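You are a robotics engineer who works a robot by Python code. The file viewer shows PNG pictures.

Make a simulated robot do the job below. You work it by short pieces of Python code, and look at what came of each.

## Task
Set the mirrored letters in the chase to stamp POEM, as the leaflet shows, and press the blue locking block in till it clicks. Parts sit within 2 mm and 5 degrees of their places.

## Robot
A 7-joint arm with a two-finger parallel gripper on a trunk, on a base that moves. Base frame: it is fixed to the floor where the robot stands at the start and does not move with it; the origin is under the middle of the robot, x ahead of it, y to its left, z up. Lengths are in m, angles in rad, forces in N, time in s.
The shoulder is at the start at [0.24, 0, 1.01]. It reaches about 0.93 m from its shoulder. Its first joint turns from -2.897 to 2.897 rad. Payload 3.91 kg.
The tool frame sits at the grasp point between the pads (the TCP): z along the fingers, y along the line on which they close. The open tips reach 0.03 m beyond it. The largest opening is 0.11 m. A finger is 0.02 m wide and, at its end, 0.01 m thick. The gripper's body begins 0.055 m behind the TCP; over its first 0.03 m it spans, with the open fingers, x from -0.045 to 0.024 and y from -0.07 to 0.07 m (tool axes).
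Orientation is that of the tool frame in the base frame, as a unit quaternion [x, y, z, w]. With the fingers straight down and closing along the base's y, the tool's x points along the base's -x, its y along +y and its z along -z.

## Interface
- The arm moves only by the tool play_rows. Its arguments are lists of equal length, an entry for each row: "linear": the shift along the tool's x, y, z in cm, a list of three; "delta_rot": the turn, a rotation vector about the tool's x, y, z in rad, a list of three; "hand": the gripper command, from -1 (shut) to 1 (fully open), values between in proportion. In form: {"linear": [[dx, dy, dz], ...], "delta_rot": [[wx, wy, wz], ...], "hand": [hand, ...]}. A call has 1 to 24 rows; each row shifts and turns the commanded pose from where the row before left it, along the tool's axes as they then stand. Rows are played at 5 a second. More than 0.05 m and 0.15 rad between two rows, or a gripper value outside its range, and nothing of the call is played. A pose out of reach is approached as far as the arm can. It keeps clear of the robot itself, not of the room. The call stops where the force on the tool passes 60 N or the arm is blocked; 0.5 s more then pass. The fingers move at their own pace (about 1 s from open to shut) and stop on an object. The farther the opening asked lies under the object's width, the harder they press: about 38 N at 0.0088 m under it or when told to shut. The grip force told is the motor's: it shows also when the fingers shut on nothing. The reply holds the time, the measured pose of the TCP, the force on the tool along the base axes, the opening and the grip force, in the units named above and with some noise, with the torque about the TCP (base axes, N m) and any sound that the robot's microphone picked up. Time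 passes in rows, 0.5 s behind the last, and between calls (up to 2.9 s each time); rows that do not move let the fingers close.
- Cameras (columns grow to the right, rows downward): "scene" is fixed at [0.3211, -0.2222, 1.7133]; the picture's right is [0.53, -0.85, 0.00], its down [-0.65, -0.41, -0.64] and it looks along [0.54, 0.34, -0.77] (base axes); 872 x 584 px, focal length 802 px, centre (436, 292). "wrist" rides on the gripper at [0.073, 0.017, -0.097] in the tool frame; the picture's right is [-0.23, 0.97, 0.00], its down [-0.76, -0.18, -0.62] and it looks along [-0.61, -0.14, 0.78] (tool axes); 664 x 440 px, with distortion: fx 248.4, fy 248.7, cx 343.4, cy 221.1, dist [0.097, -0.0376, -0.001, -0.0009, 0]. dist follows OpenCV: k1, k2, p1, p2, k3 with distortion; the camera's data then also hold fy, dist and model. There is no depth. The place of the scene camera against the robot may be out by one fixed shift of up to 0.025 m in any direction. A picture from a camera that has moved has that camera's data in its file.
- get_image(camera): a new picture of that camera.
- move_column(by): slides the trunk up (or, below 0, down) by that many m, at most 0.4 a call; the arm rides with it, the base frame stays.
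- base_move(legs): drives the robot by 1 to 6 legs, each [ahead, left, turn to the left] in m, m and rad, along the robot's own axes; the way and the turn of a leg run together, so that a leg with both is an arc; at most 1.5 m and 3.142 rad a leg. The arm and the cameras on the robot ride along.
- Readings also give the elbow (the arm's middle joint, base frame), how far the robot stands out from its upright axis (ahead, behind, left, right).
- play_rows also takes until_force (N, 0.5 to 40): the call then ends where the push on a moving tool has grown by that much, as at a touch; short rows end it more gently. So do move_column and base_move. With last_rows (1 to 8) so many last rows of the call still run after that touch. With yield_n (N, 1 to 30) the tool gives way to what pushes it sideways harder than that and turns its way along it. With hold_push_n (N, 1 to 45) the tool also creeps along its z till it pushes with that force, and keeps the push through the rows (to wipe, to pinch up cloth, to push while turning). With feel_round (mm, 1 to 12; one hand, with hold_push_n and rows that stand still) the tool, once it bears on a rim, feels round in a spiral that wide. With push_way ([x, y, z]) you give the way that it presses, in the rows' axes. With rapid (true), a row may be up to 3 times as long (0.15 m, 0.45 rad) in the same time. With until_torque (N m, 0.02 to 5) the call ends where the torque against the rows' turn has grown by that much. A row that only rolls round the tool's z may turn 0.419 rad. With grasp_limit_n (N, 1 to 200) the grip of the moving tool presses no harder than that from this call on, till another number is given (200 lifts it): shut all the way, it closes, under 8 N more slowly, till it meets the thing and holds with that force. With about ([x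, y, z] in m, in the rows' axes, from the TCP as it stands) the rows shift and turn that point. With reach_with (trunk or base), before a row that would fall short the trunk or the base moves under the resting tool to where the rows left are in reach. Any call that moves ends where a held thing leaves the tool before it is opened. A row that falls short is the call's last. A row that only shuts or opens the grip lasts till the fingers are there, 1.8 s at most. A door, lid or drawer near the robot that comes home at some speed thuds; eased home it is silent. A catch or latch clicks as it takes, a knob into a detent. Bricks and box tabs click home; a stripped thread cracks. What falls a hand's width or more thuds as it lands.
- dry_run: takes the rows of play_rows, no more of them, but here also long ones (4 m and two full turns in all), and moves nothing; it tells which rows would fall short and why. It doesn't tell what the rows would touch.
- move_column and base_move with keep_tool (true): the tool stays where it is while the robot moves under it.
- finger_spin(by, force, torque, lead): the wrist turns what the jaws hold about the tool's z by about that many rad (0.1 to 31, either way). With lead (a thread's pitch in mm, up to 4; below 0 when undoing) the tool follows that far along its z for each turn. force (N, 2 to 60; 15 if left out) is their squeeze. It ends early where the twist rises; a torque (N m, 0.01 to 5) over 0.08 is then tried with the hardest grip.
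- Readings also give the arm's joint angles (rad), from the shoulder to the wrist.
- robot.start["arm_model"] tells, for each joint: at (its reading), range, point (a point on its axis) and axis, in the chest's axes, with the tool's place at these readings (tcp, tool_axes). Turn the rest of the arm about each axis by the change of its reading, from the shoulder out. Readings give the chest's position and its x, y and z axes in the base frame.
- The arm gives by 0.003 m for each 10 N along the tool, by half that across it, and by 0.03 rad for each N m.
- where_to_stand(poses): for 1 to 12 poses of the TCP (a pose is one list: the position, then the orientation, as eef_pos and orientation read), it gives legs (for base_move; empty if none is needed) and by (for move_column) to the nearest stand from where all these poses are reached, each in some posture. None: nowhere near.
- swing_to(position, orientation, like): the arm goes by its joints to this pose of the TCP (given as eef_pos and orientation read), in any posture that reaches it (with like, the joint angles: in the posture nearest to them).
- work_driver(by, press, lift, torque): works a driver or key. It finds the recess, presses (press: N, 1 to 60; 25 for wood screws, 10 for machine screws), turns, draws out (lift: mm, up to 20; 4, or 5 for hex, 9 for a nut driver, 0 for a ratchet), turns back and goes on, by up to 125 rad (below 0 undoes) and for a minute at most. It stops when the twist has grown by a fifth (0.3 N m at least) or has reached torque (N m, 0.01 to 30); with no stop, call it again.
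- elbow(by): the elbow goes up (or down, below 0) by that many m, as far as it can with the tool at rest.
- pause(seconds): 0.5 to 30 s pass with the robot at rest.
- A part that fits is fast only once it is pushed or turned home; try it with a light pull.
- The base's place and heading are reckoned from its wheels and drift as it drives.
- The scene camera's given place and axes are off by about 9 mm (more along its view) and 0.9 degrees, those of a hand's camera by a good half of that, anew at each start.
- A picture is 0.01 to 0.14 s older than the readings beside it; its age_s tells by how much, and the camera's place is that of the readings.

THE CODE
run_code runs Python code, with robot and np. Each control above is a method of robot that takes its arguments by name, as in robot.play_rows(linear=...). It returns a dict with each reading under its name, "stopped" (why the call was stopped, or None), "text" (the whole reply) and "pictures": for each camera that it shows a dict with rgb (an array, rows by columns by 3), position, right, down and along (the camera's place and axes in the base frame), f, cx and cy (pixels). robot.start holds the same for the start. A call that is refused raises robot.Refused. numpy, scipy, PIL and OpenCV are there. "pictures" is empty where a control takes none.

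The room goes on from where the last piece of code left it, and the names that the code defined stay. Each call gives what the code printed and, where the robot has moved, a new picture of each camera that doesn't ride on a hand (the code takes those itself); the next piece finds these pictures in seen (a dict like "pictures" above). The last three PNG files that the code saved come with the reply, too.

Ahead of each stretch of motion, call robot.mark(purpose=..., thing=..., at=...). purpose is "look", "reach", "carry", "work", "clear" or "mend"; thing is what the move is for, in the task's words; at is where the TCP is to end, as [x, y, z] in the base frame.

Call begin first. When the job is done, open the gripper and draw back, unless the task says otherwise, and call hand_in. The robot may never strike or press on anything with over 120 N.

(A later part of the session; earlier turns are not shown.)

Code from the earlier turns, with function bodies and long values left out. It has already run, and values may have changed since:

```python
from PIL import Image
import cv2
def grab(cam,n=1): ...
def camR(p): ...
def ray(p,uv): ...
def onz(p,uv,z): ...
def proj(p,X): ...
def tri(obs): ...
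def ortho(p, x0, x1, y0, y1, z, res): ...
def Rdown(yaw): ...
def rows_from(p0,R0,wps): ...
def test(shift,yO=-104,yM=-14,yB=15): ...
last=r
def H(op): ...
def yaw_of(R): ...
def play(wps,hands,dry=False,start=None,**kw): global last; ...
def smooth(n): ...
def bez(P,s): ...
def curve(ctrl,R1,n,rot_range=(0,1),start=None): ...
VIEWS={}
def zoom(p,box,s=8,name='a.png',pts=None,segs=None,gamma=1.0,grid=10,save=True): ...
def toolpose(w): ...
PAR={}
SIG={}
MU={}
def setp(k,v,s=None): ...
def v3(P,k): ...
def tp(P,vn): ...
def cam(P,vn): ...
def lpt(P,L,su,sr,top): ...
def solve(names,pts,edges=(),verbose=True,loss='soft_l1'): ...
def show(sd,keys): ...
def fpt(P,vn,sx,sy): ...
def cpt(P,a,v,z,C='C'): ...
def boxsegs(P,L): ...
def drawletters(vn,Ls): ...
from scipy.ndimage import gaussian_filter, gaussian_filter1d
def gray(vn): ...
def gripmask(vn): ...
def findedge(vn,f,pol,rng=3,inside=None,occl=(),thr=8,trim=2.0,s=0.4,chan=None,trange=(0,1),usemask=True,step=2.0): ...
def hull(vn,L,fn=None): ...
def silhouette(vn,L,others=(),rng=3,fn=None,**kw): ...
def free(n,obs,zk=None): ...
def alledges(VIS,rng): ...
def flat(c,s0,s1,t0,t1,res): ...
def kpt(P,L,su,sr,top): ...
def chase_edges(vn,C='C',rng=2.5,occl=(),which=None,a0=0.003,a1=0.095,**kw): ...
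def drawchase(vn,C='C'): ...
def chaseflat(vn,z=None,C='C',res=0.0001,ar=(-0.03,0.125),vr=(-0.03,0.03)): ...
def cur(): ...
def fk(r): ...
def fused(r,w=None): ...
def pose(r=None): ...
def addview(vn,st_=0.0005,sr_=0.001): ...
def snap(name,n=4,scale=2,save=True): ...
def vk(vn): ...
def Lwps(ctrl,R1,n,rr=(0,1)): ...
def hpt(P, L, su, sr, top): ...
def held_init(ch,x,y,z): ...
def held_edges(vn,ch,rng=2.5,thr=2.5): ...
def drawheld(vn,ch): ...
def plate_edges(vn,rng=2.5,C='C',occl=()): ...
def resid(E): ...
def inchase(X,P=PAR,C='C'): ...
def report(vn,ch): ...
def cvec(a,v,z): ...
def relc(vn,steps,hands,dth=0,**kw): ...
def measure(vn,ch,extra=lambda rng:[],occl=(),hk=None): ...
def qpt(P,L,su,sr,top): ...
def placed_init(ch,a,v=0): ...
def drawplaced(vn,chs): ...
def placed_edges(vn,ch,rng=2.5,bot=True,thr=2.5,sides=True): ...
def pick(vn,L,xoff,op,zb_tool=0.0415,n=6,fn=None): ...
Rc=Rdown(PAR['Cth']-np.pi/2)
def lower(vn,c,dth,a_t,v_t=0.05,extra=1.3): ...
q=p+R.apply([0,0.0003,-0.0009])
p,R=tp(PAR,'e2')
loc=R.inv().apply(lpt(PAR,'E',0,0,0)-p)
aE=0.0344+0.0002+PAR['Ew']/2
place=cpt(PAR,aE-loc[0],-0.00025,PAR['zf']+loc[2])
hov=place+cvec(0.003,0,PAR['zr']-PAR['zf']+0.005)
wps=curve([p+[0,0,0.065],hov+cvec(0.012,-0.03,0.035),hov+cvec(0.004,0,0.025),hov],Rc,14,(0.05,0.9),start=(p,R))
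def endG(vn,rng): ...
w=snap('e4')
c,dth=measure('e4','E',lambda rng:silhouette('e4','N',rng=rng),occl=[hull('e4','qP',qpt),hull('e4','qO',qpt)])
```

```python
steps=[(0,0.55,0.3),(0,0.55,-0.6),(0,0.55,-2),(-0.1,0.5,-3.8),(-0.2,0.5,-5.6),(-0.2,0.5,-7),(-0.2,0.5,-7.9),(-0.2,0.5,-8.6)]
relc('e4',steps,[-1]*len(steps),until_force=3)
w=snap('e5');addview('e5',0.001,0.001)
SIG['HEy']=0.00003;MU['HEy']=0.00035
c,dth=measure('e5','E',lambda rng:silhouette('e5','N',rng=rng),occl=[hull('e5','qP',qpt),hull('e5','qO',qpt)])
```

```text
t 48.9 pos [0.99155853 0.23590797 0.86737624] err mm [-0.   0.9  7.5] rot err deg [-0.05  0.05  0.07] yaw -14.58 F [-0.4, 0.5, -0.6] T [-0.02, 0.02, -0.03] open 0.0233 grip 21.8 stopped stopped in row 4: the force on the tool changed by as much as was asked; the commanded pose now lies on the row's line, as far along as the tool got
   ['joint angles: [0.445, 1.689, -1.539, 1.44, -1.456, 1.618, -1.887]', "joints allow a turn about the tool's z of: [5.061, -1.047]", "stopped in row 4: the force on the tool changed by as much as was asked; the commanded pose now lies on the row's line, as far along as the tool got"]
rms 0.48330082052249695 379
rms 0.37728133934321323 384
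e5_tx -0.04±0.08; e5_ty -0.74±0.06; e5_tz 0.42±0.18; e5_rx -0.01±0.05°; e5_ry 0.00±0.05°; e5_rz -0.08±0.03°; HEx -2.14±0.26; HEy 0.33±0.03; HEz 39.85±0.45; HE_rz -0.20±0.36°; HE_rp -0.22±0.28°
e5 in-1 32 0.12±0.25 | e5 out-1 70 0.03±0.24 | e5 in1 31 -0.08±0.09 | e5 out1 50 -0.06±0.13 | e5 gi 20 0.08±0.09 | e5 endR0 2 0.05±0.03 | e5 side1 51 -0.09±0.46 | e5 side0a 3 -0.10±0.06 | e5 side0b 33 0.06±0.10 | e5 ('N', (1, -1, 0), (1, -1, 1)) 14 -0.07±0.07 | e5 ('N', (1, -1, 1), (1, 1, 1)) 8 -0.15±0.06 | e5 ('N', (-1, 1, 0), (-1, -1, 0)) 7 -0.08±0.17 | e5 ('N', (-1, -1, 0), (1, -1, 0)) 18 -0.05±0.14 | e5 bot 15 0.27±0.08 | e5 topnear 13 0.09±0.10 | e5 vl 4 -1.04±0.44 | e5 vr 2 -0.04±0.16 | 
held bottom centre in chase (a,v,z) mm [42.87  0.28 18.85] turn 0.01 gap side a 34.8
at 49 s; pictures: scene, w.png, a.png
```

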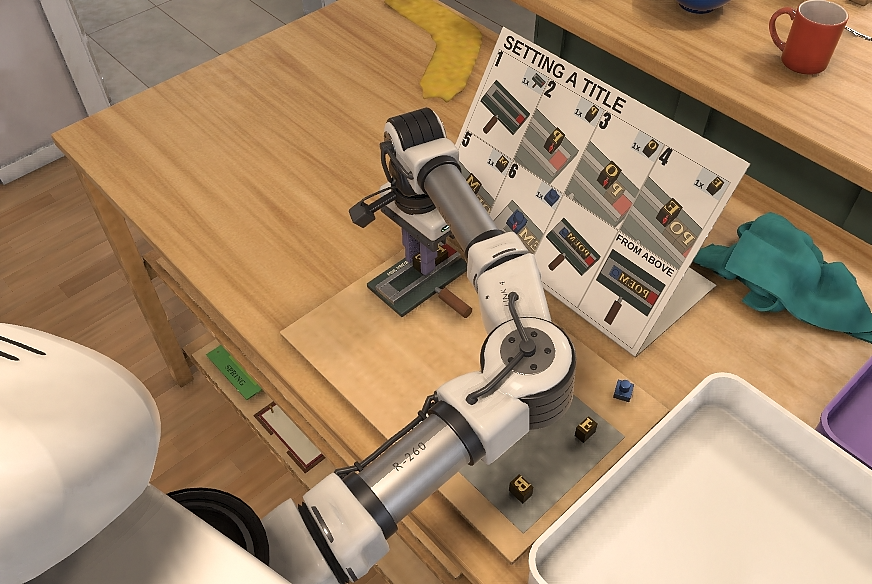

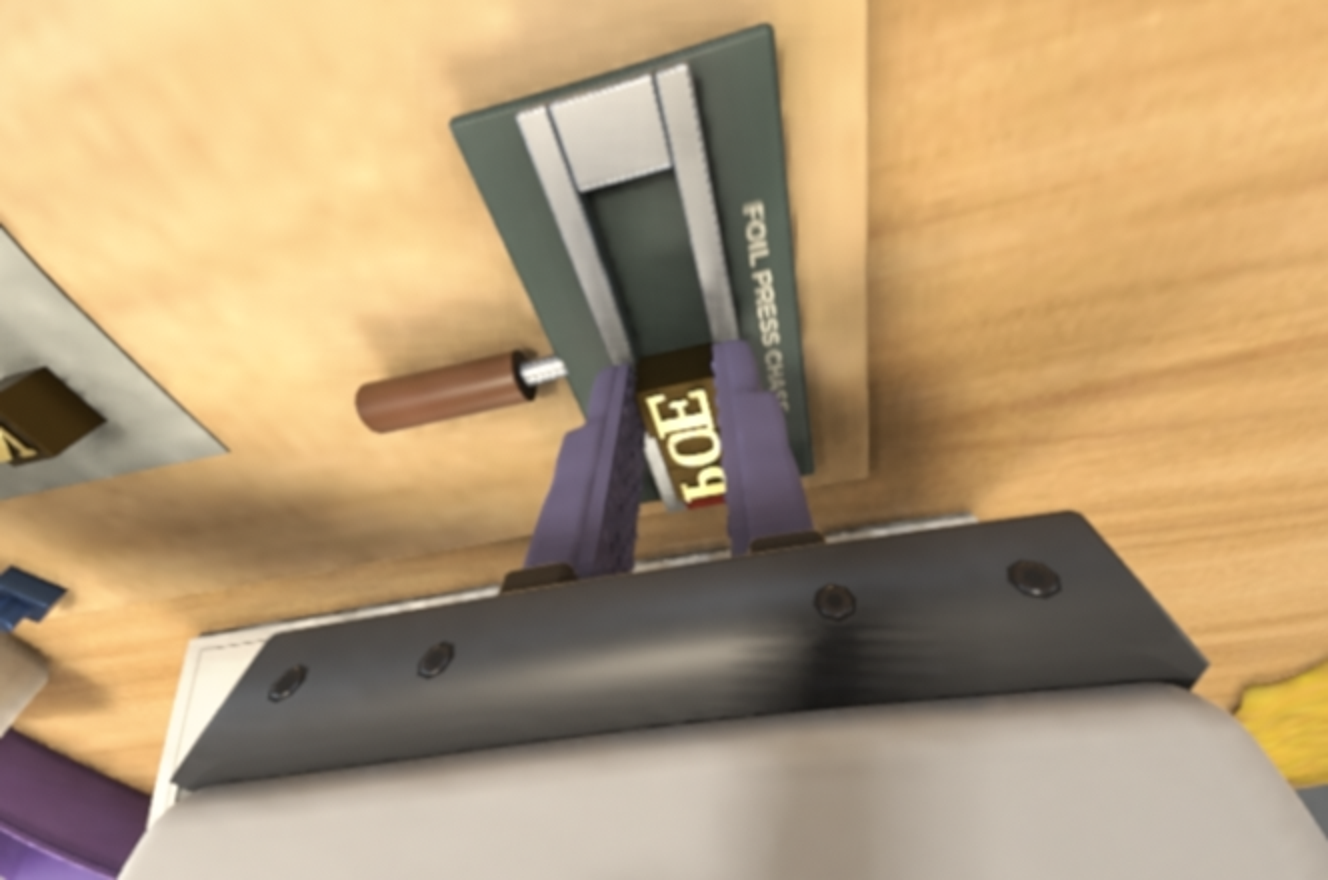

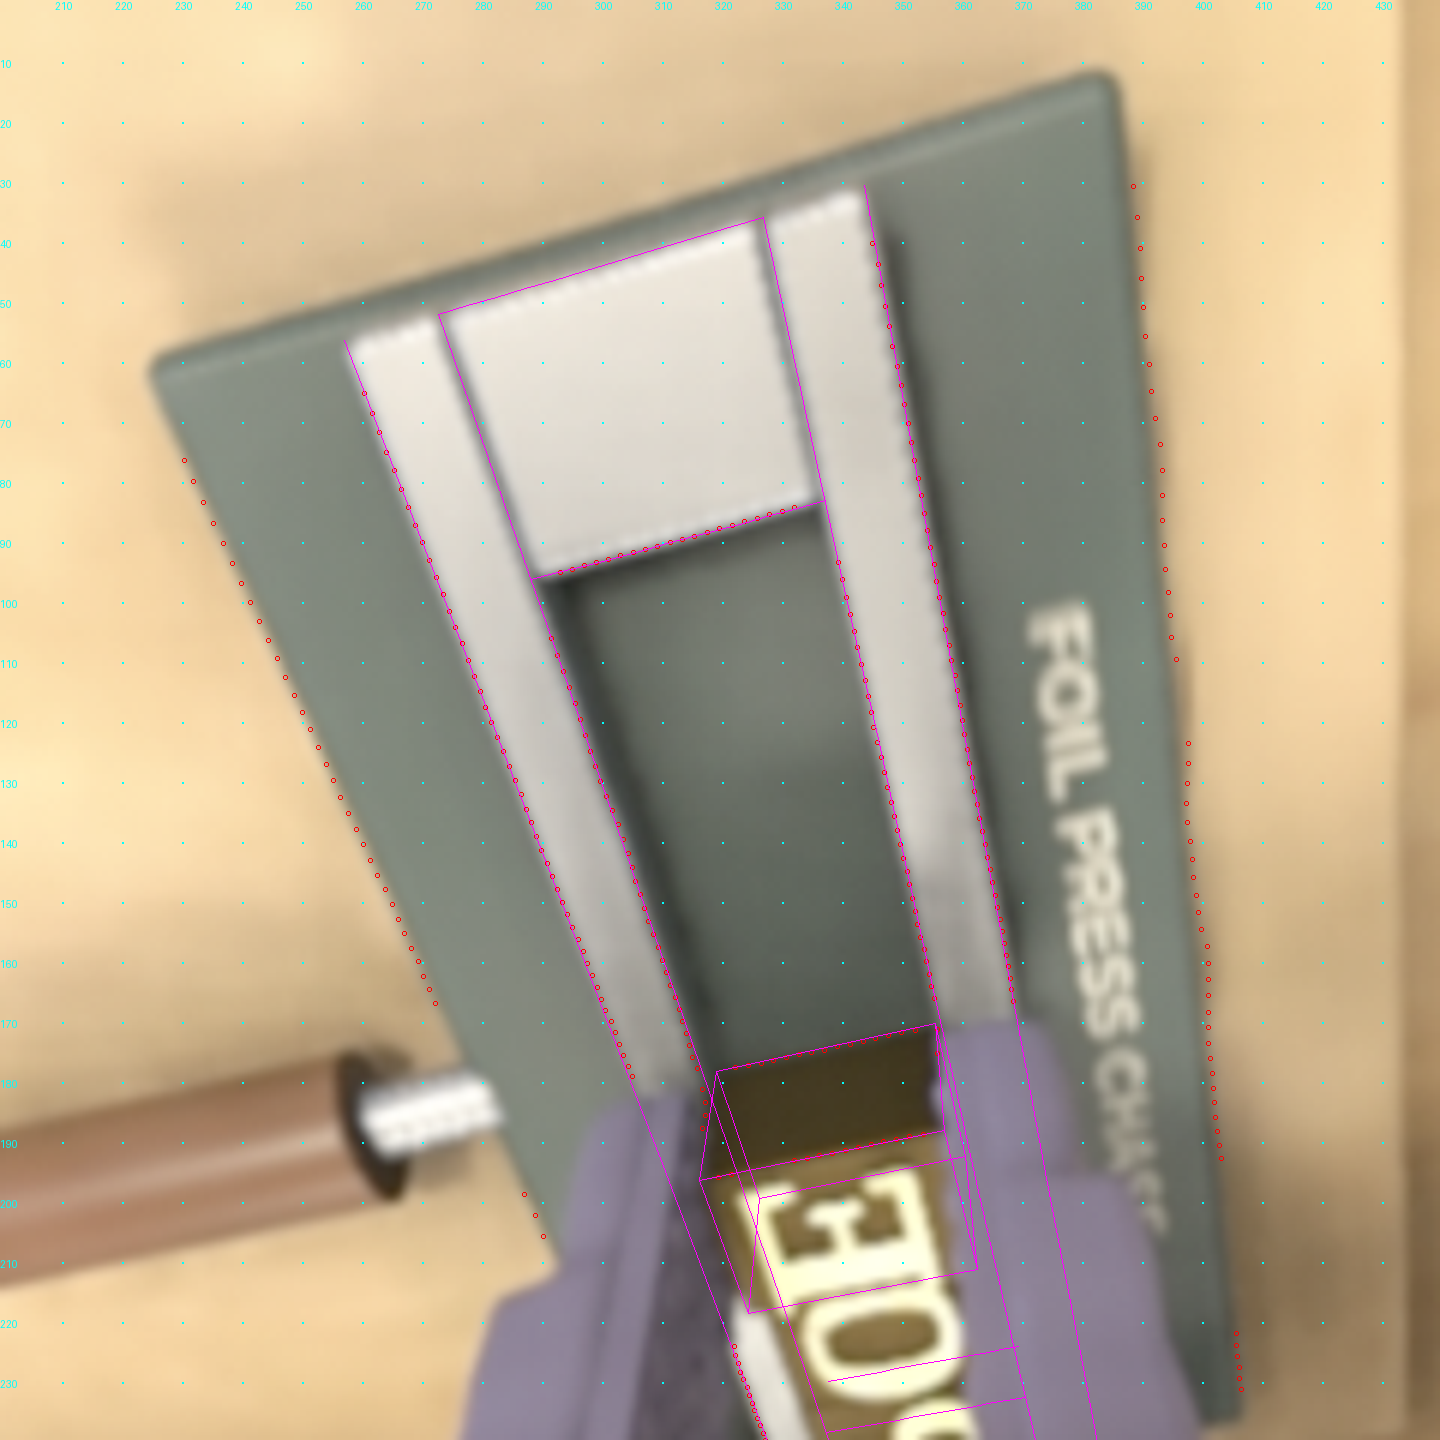

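```python
steps=[(0.1,0.1,-0.7),(0.2,0.1,-1.5),(0.2,0.1,-2.3),(0.2,0.1,-2.3),(0.2,0.1,-2.3),(0.2,0.1,-2.3)]
relc('e5',steps,[-1]*len(steps),until_force=12)
print(last['text'])
w=snap('e6');addview('e6',0.001,0.001)
SIG['HEz']=0.00005;MU['HEz']=0.0403
c,dth=measure('e6','E',lambda rng:silhouette('e6','N',rng=rng),occl=[hull('e6','qP',qpt),hull('e6','qO',qpt)])
zoom(w,(300,160,390,270),12,'b.png',gamma=0.7)
```

```text
t 50.2 pos [0.99161843 0.23546697 0.86588868] err mm [0.3 0.2 0.4] rot err deg [-0.17  0.1   0.08] yaw -14.59 F [-3.0, -2.8, 1.3] T [-0.09, 0.08, 0.02] open 0.0233 grip 21.2 stopped None
   ['mean force: [-3.4, -1.5, 1.17]', 'joint angles: [0.442, 1.688, -1.543, 1.436, -1.457, 1.62, -1.888]', "joints allow a turn about the tool's z of: [5.061, -1.047]"]
clock: 50.2
eef_pos: [0.9925, 0.235, 0.8662]
orientation: [0.127, 0.992, -0.001, -0.002]
wrist_force: [-3.0, -2.8, 1.3]
mean force: [-3.4, -1.5, 1.17]
ft_torque: [-0.09, 0.08, 0.02]
opening: 0.0233
grip_force: 21.2
joint angles: [0.442, 1.688, -1.543, 1.436, -1.457, 1.62, -1.888]
elbow: [0.7674, -0.0467, 1.0511]
joints allow a turn about the tool's z of: [5.061, -1.047]
trunk travel left (down, up): [-0.524, 0.158]
robot x, y, heading: [0.1958, 0.0713, -0.003]
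stands out: [0.853, 0.34, 0.34, 0.34]
chest position: [0.3297, 0.0742, 1.0082]
chest axes: [[1.0, 0.0007, 0.0003], [-0.0007, 1.0, 0.0001], [-0.0003, -0.0001, 1.0]]
rms 0.46795426636972226 378
rms 0.30530326833231264 377
e6_tx 0.04±0.08; e6_ty -0.17±0.06; e6_tz 0.43±0.18; e6_rx 0.01±0.04°; e6_ry 0.00±0.05°; e6_rz -0.06±0.03°; HEx -2.41±0.12; HEy 0.34±0.03; HEz 40.29±0.05; HE_rz -0.19±0.36°; HE_rp -0.25±0.28°
e6 in-1 32 0.07±0.30 | e6 out-1 67 0.05±0.28 | e6 in1 31 -0.09±0.07 | e6 out1 49 -0.03±0.15 | e6 gi 20 0.07±0.09 | e6 endR0 3 0.00±0.08 | e6 side1 49 -0.02±0.37 | e6 side0a 3 -0.06±0.02 | e6 side0b 33 0.09±0.09 | e6 ('N', (1, -1, 0), (1, -1, 1)) 14 -0.06±0.07 | e6 ('N', (1, -1, 1), (1, 1, 1)) 7 -0.15±0.06 | e6 ('N', (-1, 1, 0), (-1, -1, 0)) 7 -0.10±0.16 | e6 ('N', (-1, -1, 0), (1, -1, 0)) 18 -0.03±0.08 | e6 bot 15 0.23±0.04 | e6 topnear 13 0.10±0.10 | e6 vl 3 -0.94±0.25 | e6 vr 2 -0.02±0.17 | 
held bottom centre in chase (a,v,z) mm [42.54  0.32 16.92] turn 0.01 gap side a 34.47
at 50 s; pictures: scene, w.png, a.png, b.png
```

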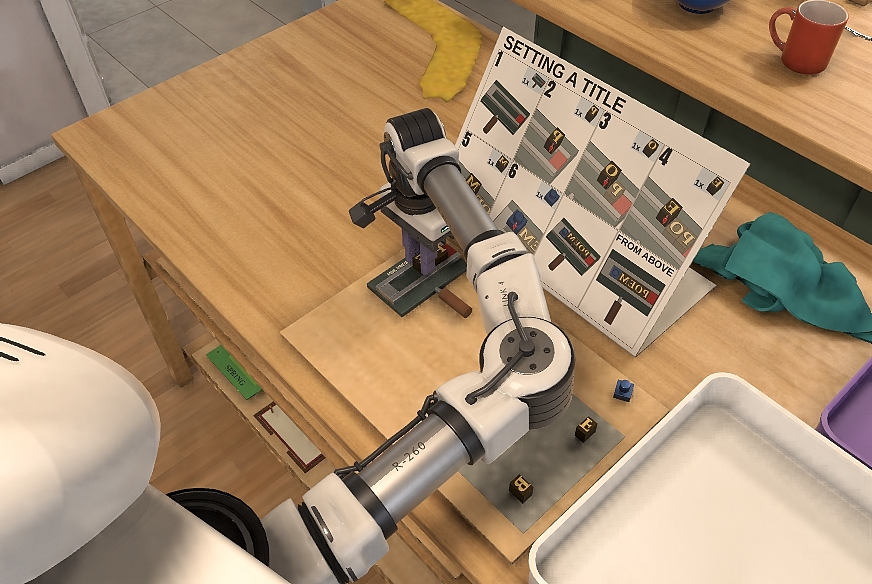

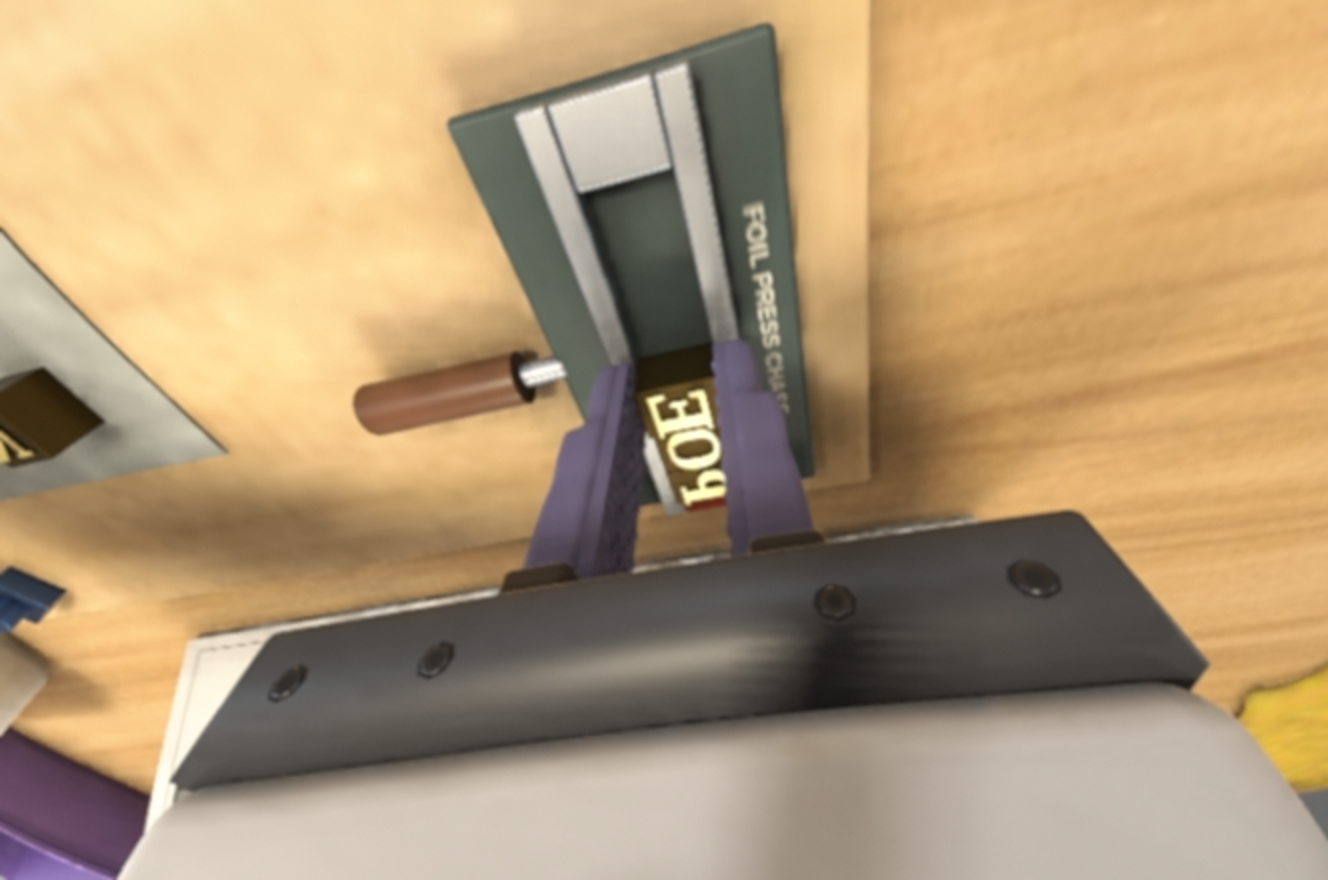

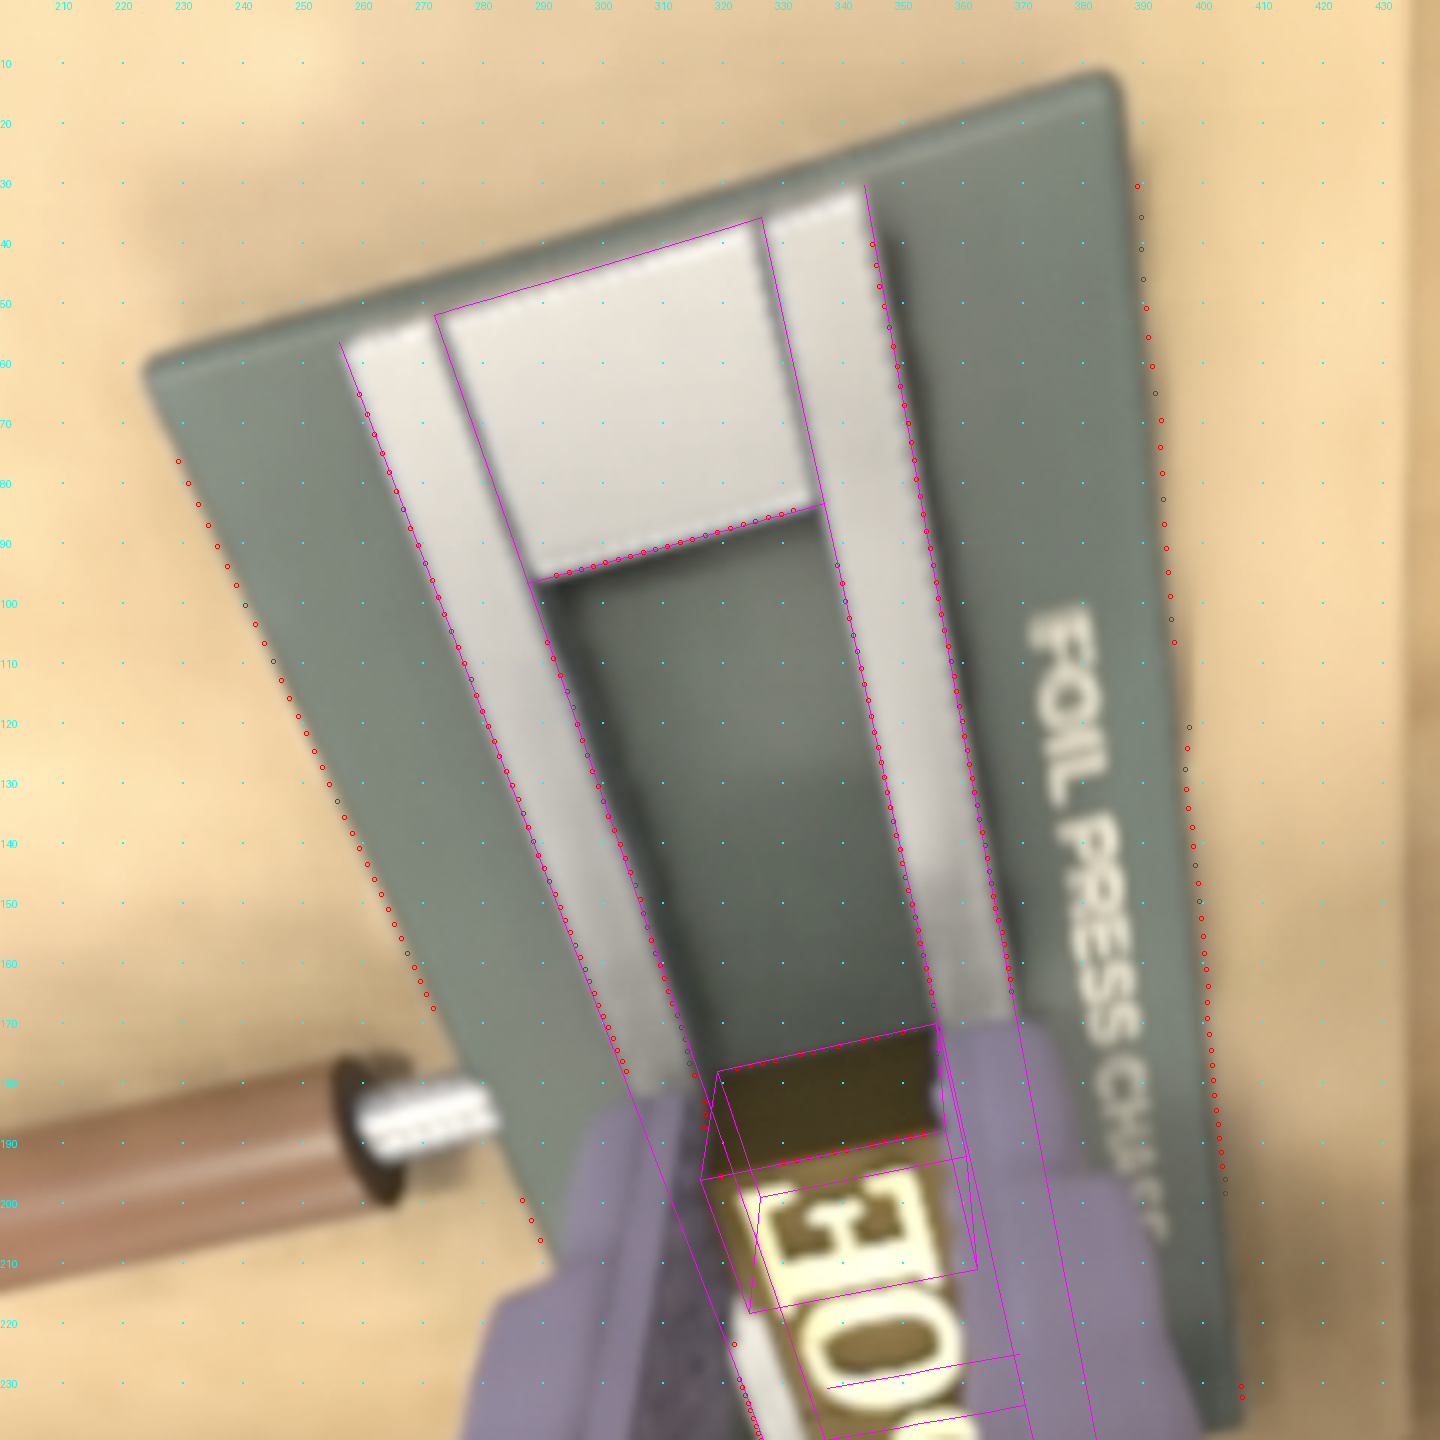

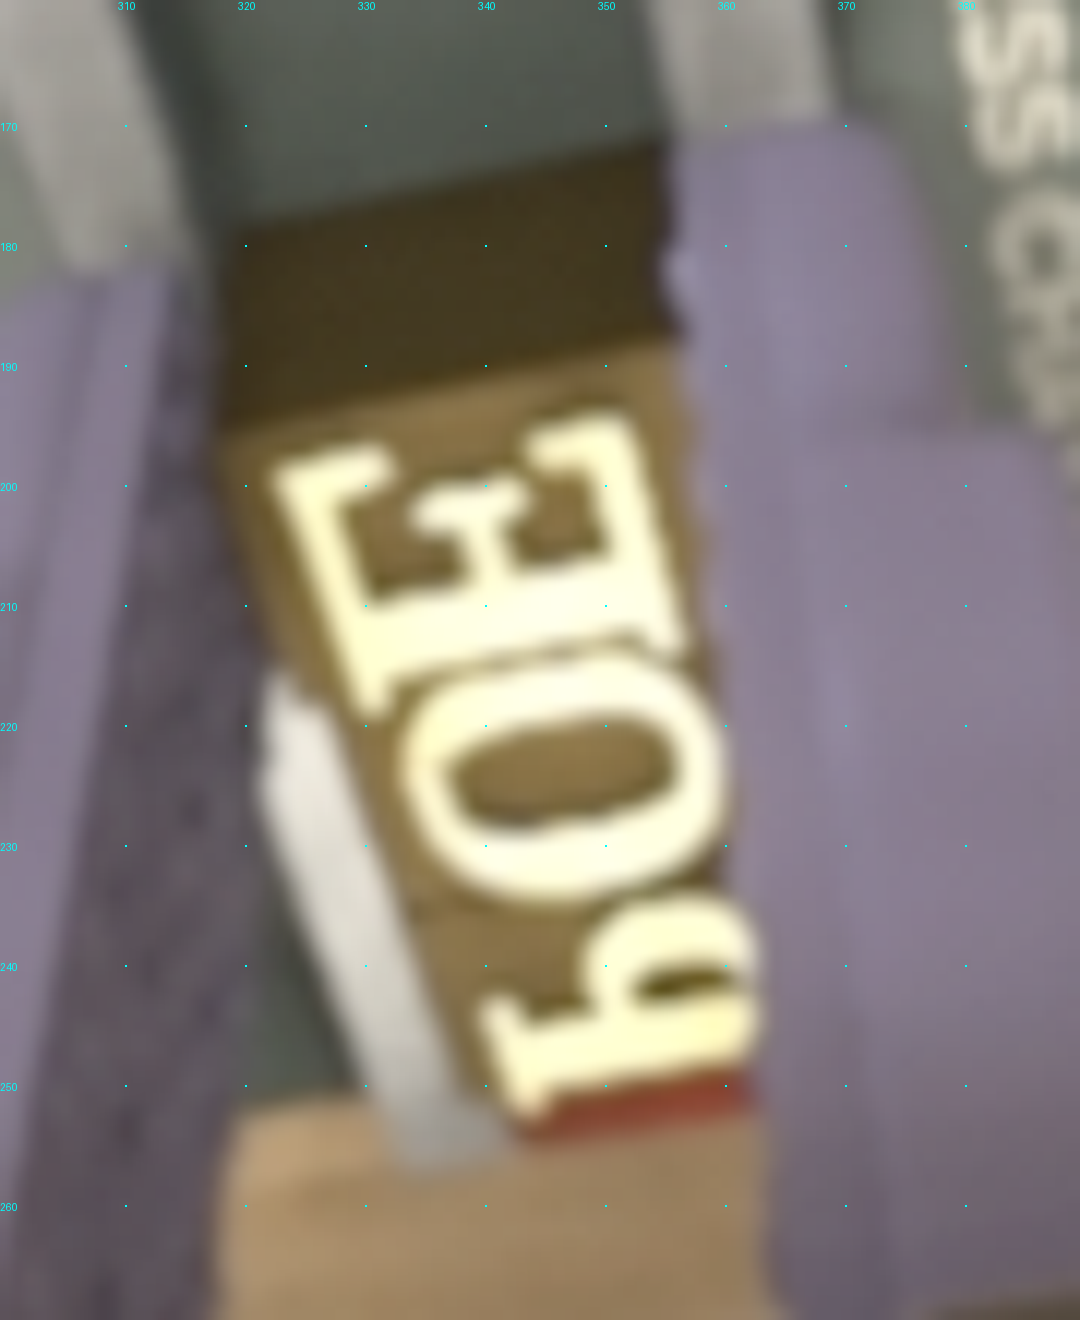

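```python
def flatg(vn,z,ar=(-0.022,0.06),vr=(-0.016,0.016)): return chaseflat(vn,z=z,res=0.0001,ar=ar,vr=vr)
zg=PAR['zf']+PAR['h']+0.0015
ims=[]
for vn in ['p6','o3','o4','o5','e3','e4','e5','e6']:
    f=flatg(vn,zg).copy()
    for a in range(-20,60,10): cv2.line(f,(600-a*10,0),(600-a*10,30),(0,255,255),1);cv2.putText(f,str(a),(603-a*10,20),0,0.4,(0,255,255))
    cv2.putText(f,vn,(5,300),0,0.8,(255,255,255),2)
    ims.append(f)
    g=f.astype(float)@[0.4,0.5,0.1]
    # profile across P's stem, at v=-3 mm
    pr=gaussian_filter1d(g[180:200].mean(0),2);dg=np.gradient(pr);aa=60-np.arange(len(pr))*0.1
    from scipy.signal import find_peaks
    print(vn,'rise',aa[find_peaks(dg,height=2.5)[0]].round(1),'fall',aa[find_peaks(-dg,height=2.5)[0]].round(1))
Image.fromarray(np.hstack([np.vstack(ims[:4]),np.vstack(ims[4:])])).save('a.png')
```

```text
p6 rise [17.1  7.1] fall [2.8]
o3 rise [29.8 16.4  7.1] fall [24.5 11.4  2.5]
o4 rise [36.6 34.  22.4  7.1] fall [29.3 17.7  2.7]
o5 rise [35.6 32.9 21.2  7. ] fall [28.3 17.  16.7  2.5]
e3 rise [47.9 42.1 36.  29.6 21.5  7.2] fall [39.5 31.  27.9 16.8  2.2]
e4 rise [47.2 41.6 35.8 29.7 21.   6.5] fall [39.1 31.1 27.4 15.9  1.6]
e5 rise [47.5 41.8 36.  30.1 20.8  6.4] fall [39.6 31.5 27.4 15.8  1.4]
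e6 rise [48.3 42.6 36.9 31.  20.5  6.6] fall [40.5 32.6 27.3 16.   1.7  1.1]
at 50 s; pictures: a.png
```

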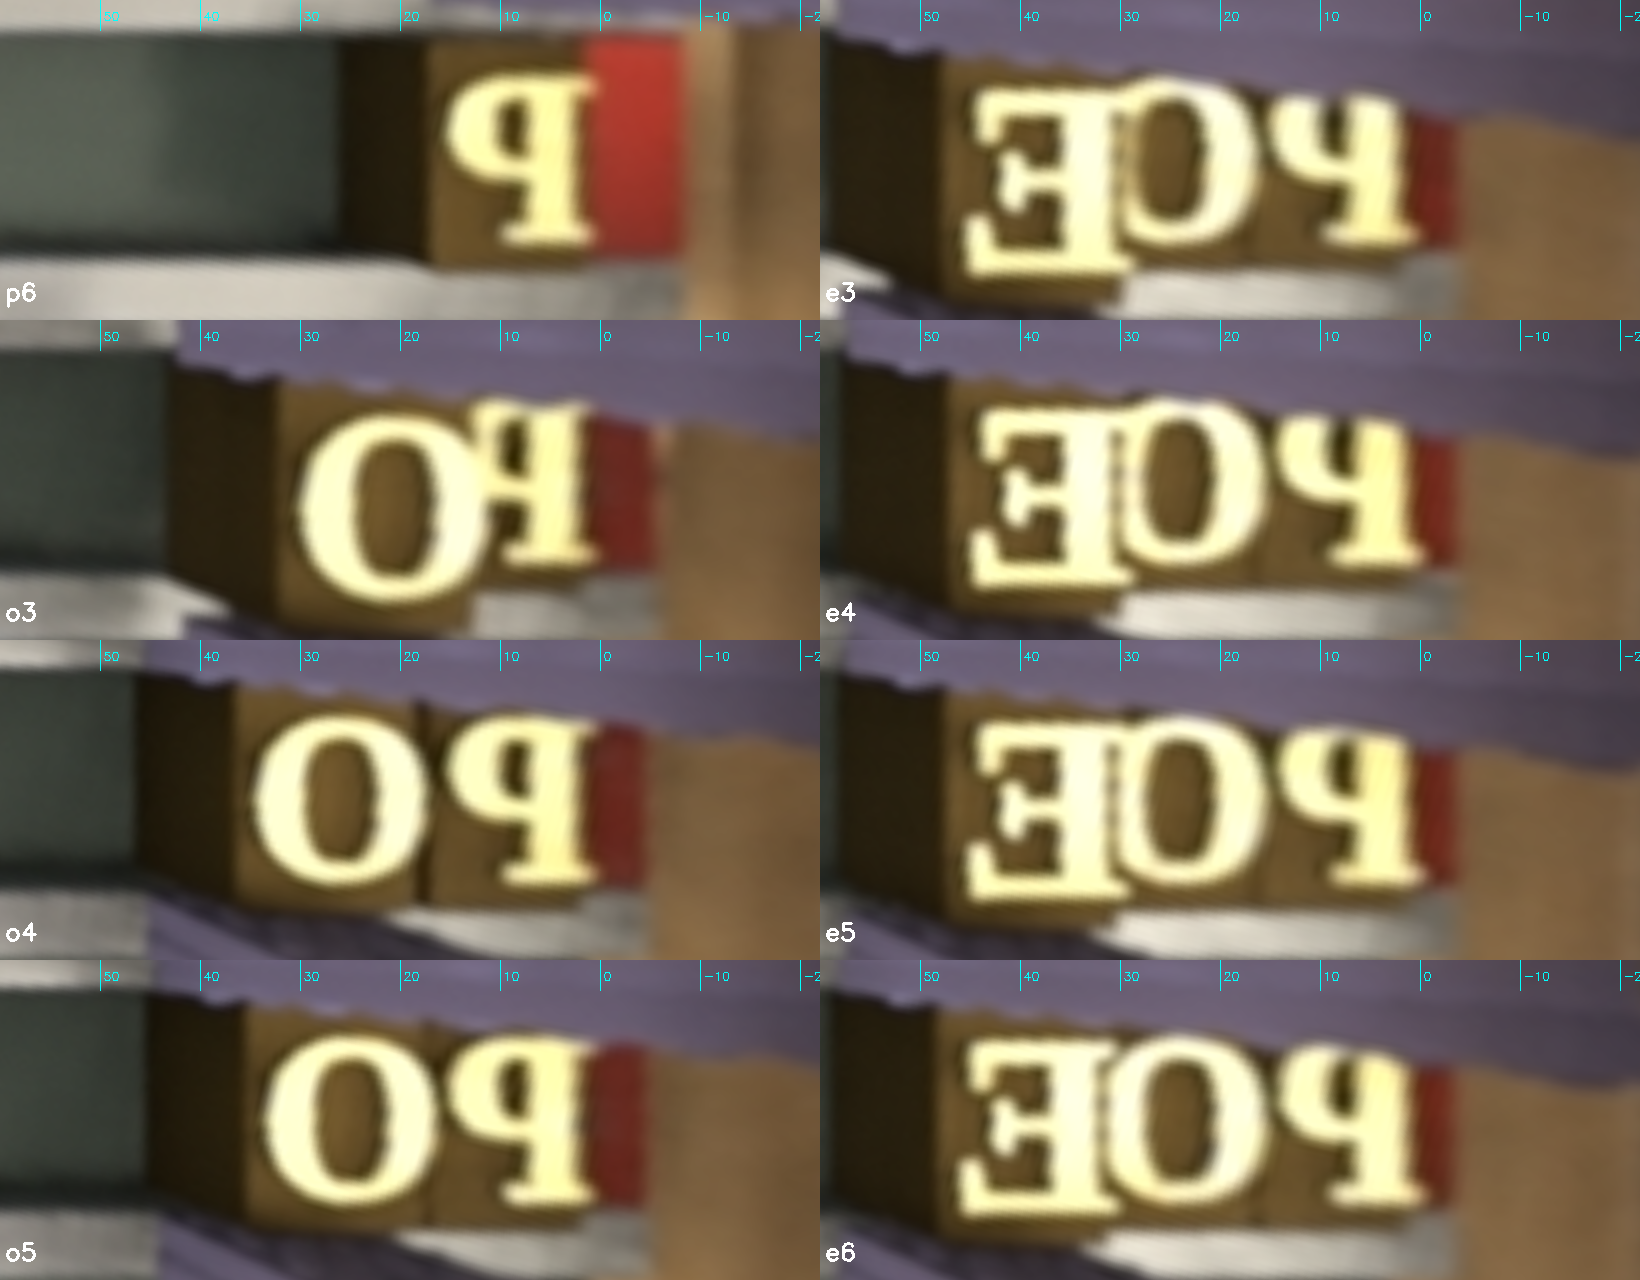

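```python
steps=[(0.7,-0.45,-0.8),(1.0,-0.5,-2.2),(1.0,-0.5,-3.6),(1.0,-0.5,-4.7),(1.0,-0.5,-5.4),(1.0,-0.5,-5.9),(1.0,-0.5,-5.9),(1.0,-0.5,-5.9)]
relc('e6',steps,[-1]*len(steps),until_force=8)
w=snap('e7');addview('e7',0.001,0.001)
c,dth=measure('e7','E',lambda rng:silhouette('e7','N',rng=rng),occl=[hull('e7','qP',qpt),hull('e7','qO',qpt)])
print('left face',(c[0]+PAR['Ew']/2)*1000)
zoom(w,(300,160,390,270),12,'b.png',gamma=0.7)
```

```text
t 52.0 pos [0.99114556 0.23572914 0.86105965] err mm [0.6 0.7 0.6] rot err deg [ 0.13 -0.26 -0.01] yaw -14.66 F [0.4, -0.6, 0.7] T [-0.02, -0.04, 0.03] open 0.0233 grip 21.9 stopped None
   ['mean force: [0.17, -0.48, 2.35]', 'joint angles: [0.447, 1.682, -1.548, 1.445, -1.464, 1.607, -1.883]', "joints allow a turn about the tool's z of: [5.061, -1.047]"]
rms 0.2160822095795312 366
rms 0.21947633658037186 370
e7_tx -0.06±0.08; e7_ty -0.46±0.06; e7_tz 0.35±0.17; e7_rx -0.01±0.04°; e7_ry 0.01±0.05°; e7_rz -0.02±0.02°; HEx -2.46±0.12; HEy 0.34±0.03; HEz 40.30±0.05; HE_rz -0.29±0.39°; HE_rp -0.30±0.30°
e7 in-1 30 0.07±0.21 | e7 out-1 66 0.01±0.28 | e7 in1 29 -0.05±0.10 | e7 out1 48 -0.09±0.16 | e7 gi 21 0.06±0.09 | e7 endR0 3 -0.05±0.03 | e7 side1 52 0.10±0.35 | e7 side0a 2 -0.08±0.04 | e7 side0b 34 0.04±0.10 | e7 ('N', (1, -1, 0), (1, -1, 1)) 14 -0.03±0.05 | e7 ('N', (1, -1, 1), (1, 1, 1)) 5 -0.12±0.07 | e7 ('N', (-1, 1, 0), (-1, -1, 0)) 4 -0.08±0.07 | e7 ('N', (-1, -1, 0), (1, -1, 0)) 18 -0.05±0.14 | e7 bot 15 0.23±0.05 | e7 topnear 12 0.13±0.07 | e7 vl 4 -0.27±0.16 | e7 vr 2 0.22±0.04 | 
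held bottom centre in chase (a,v,z) mm [42.88  0.28 12.02] turn 0.07 gap side a 34.81
left face 50.95520456805565
at 52 s; pictures: scene, w.png, a.png, b.png
```

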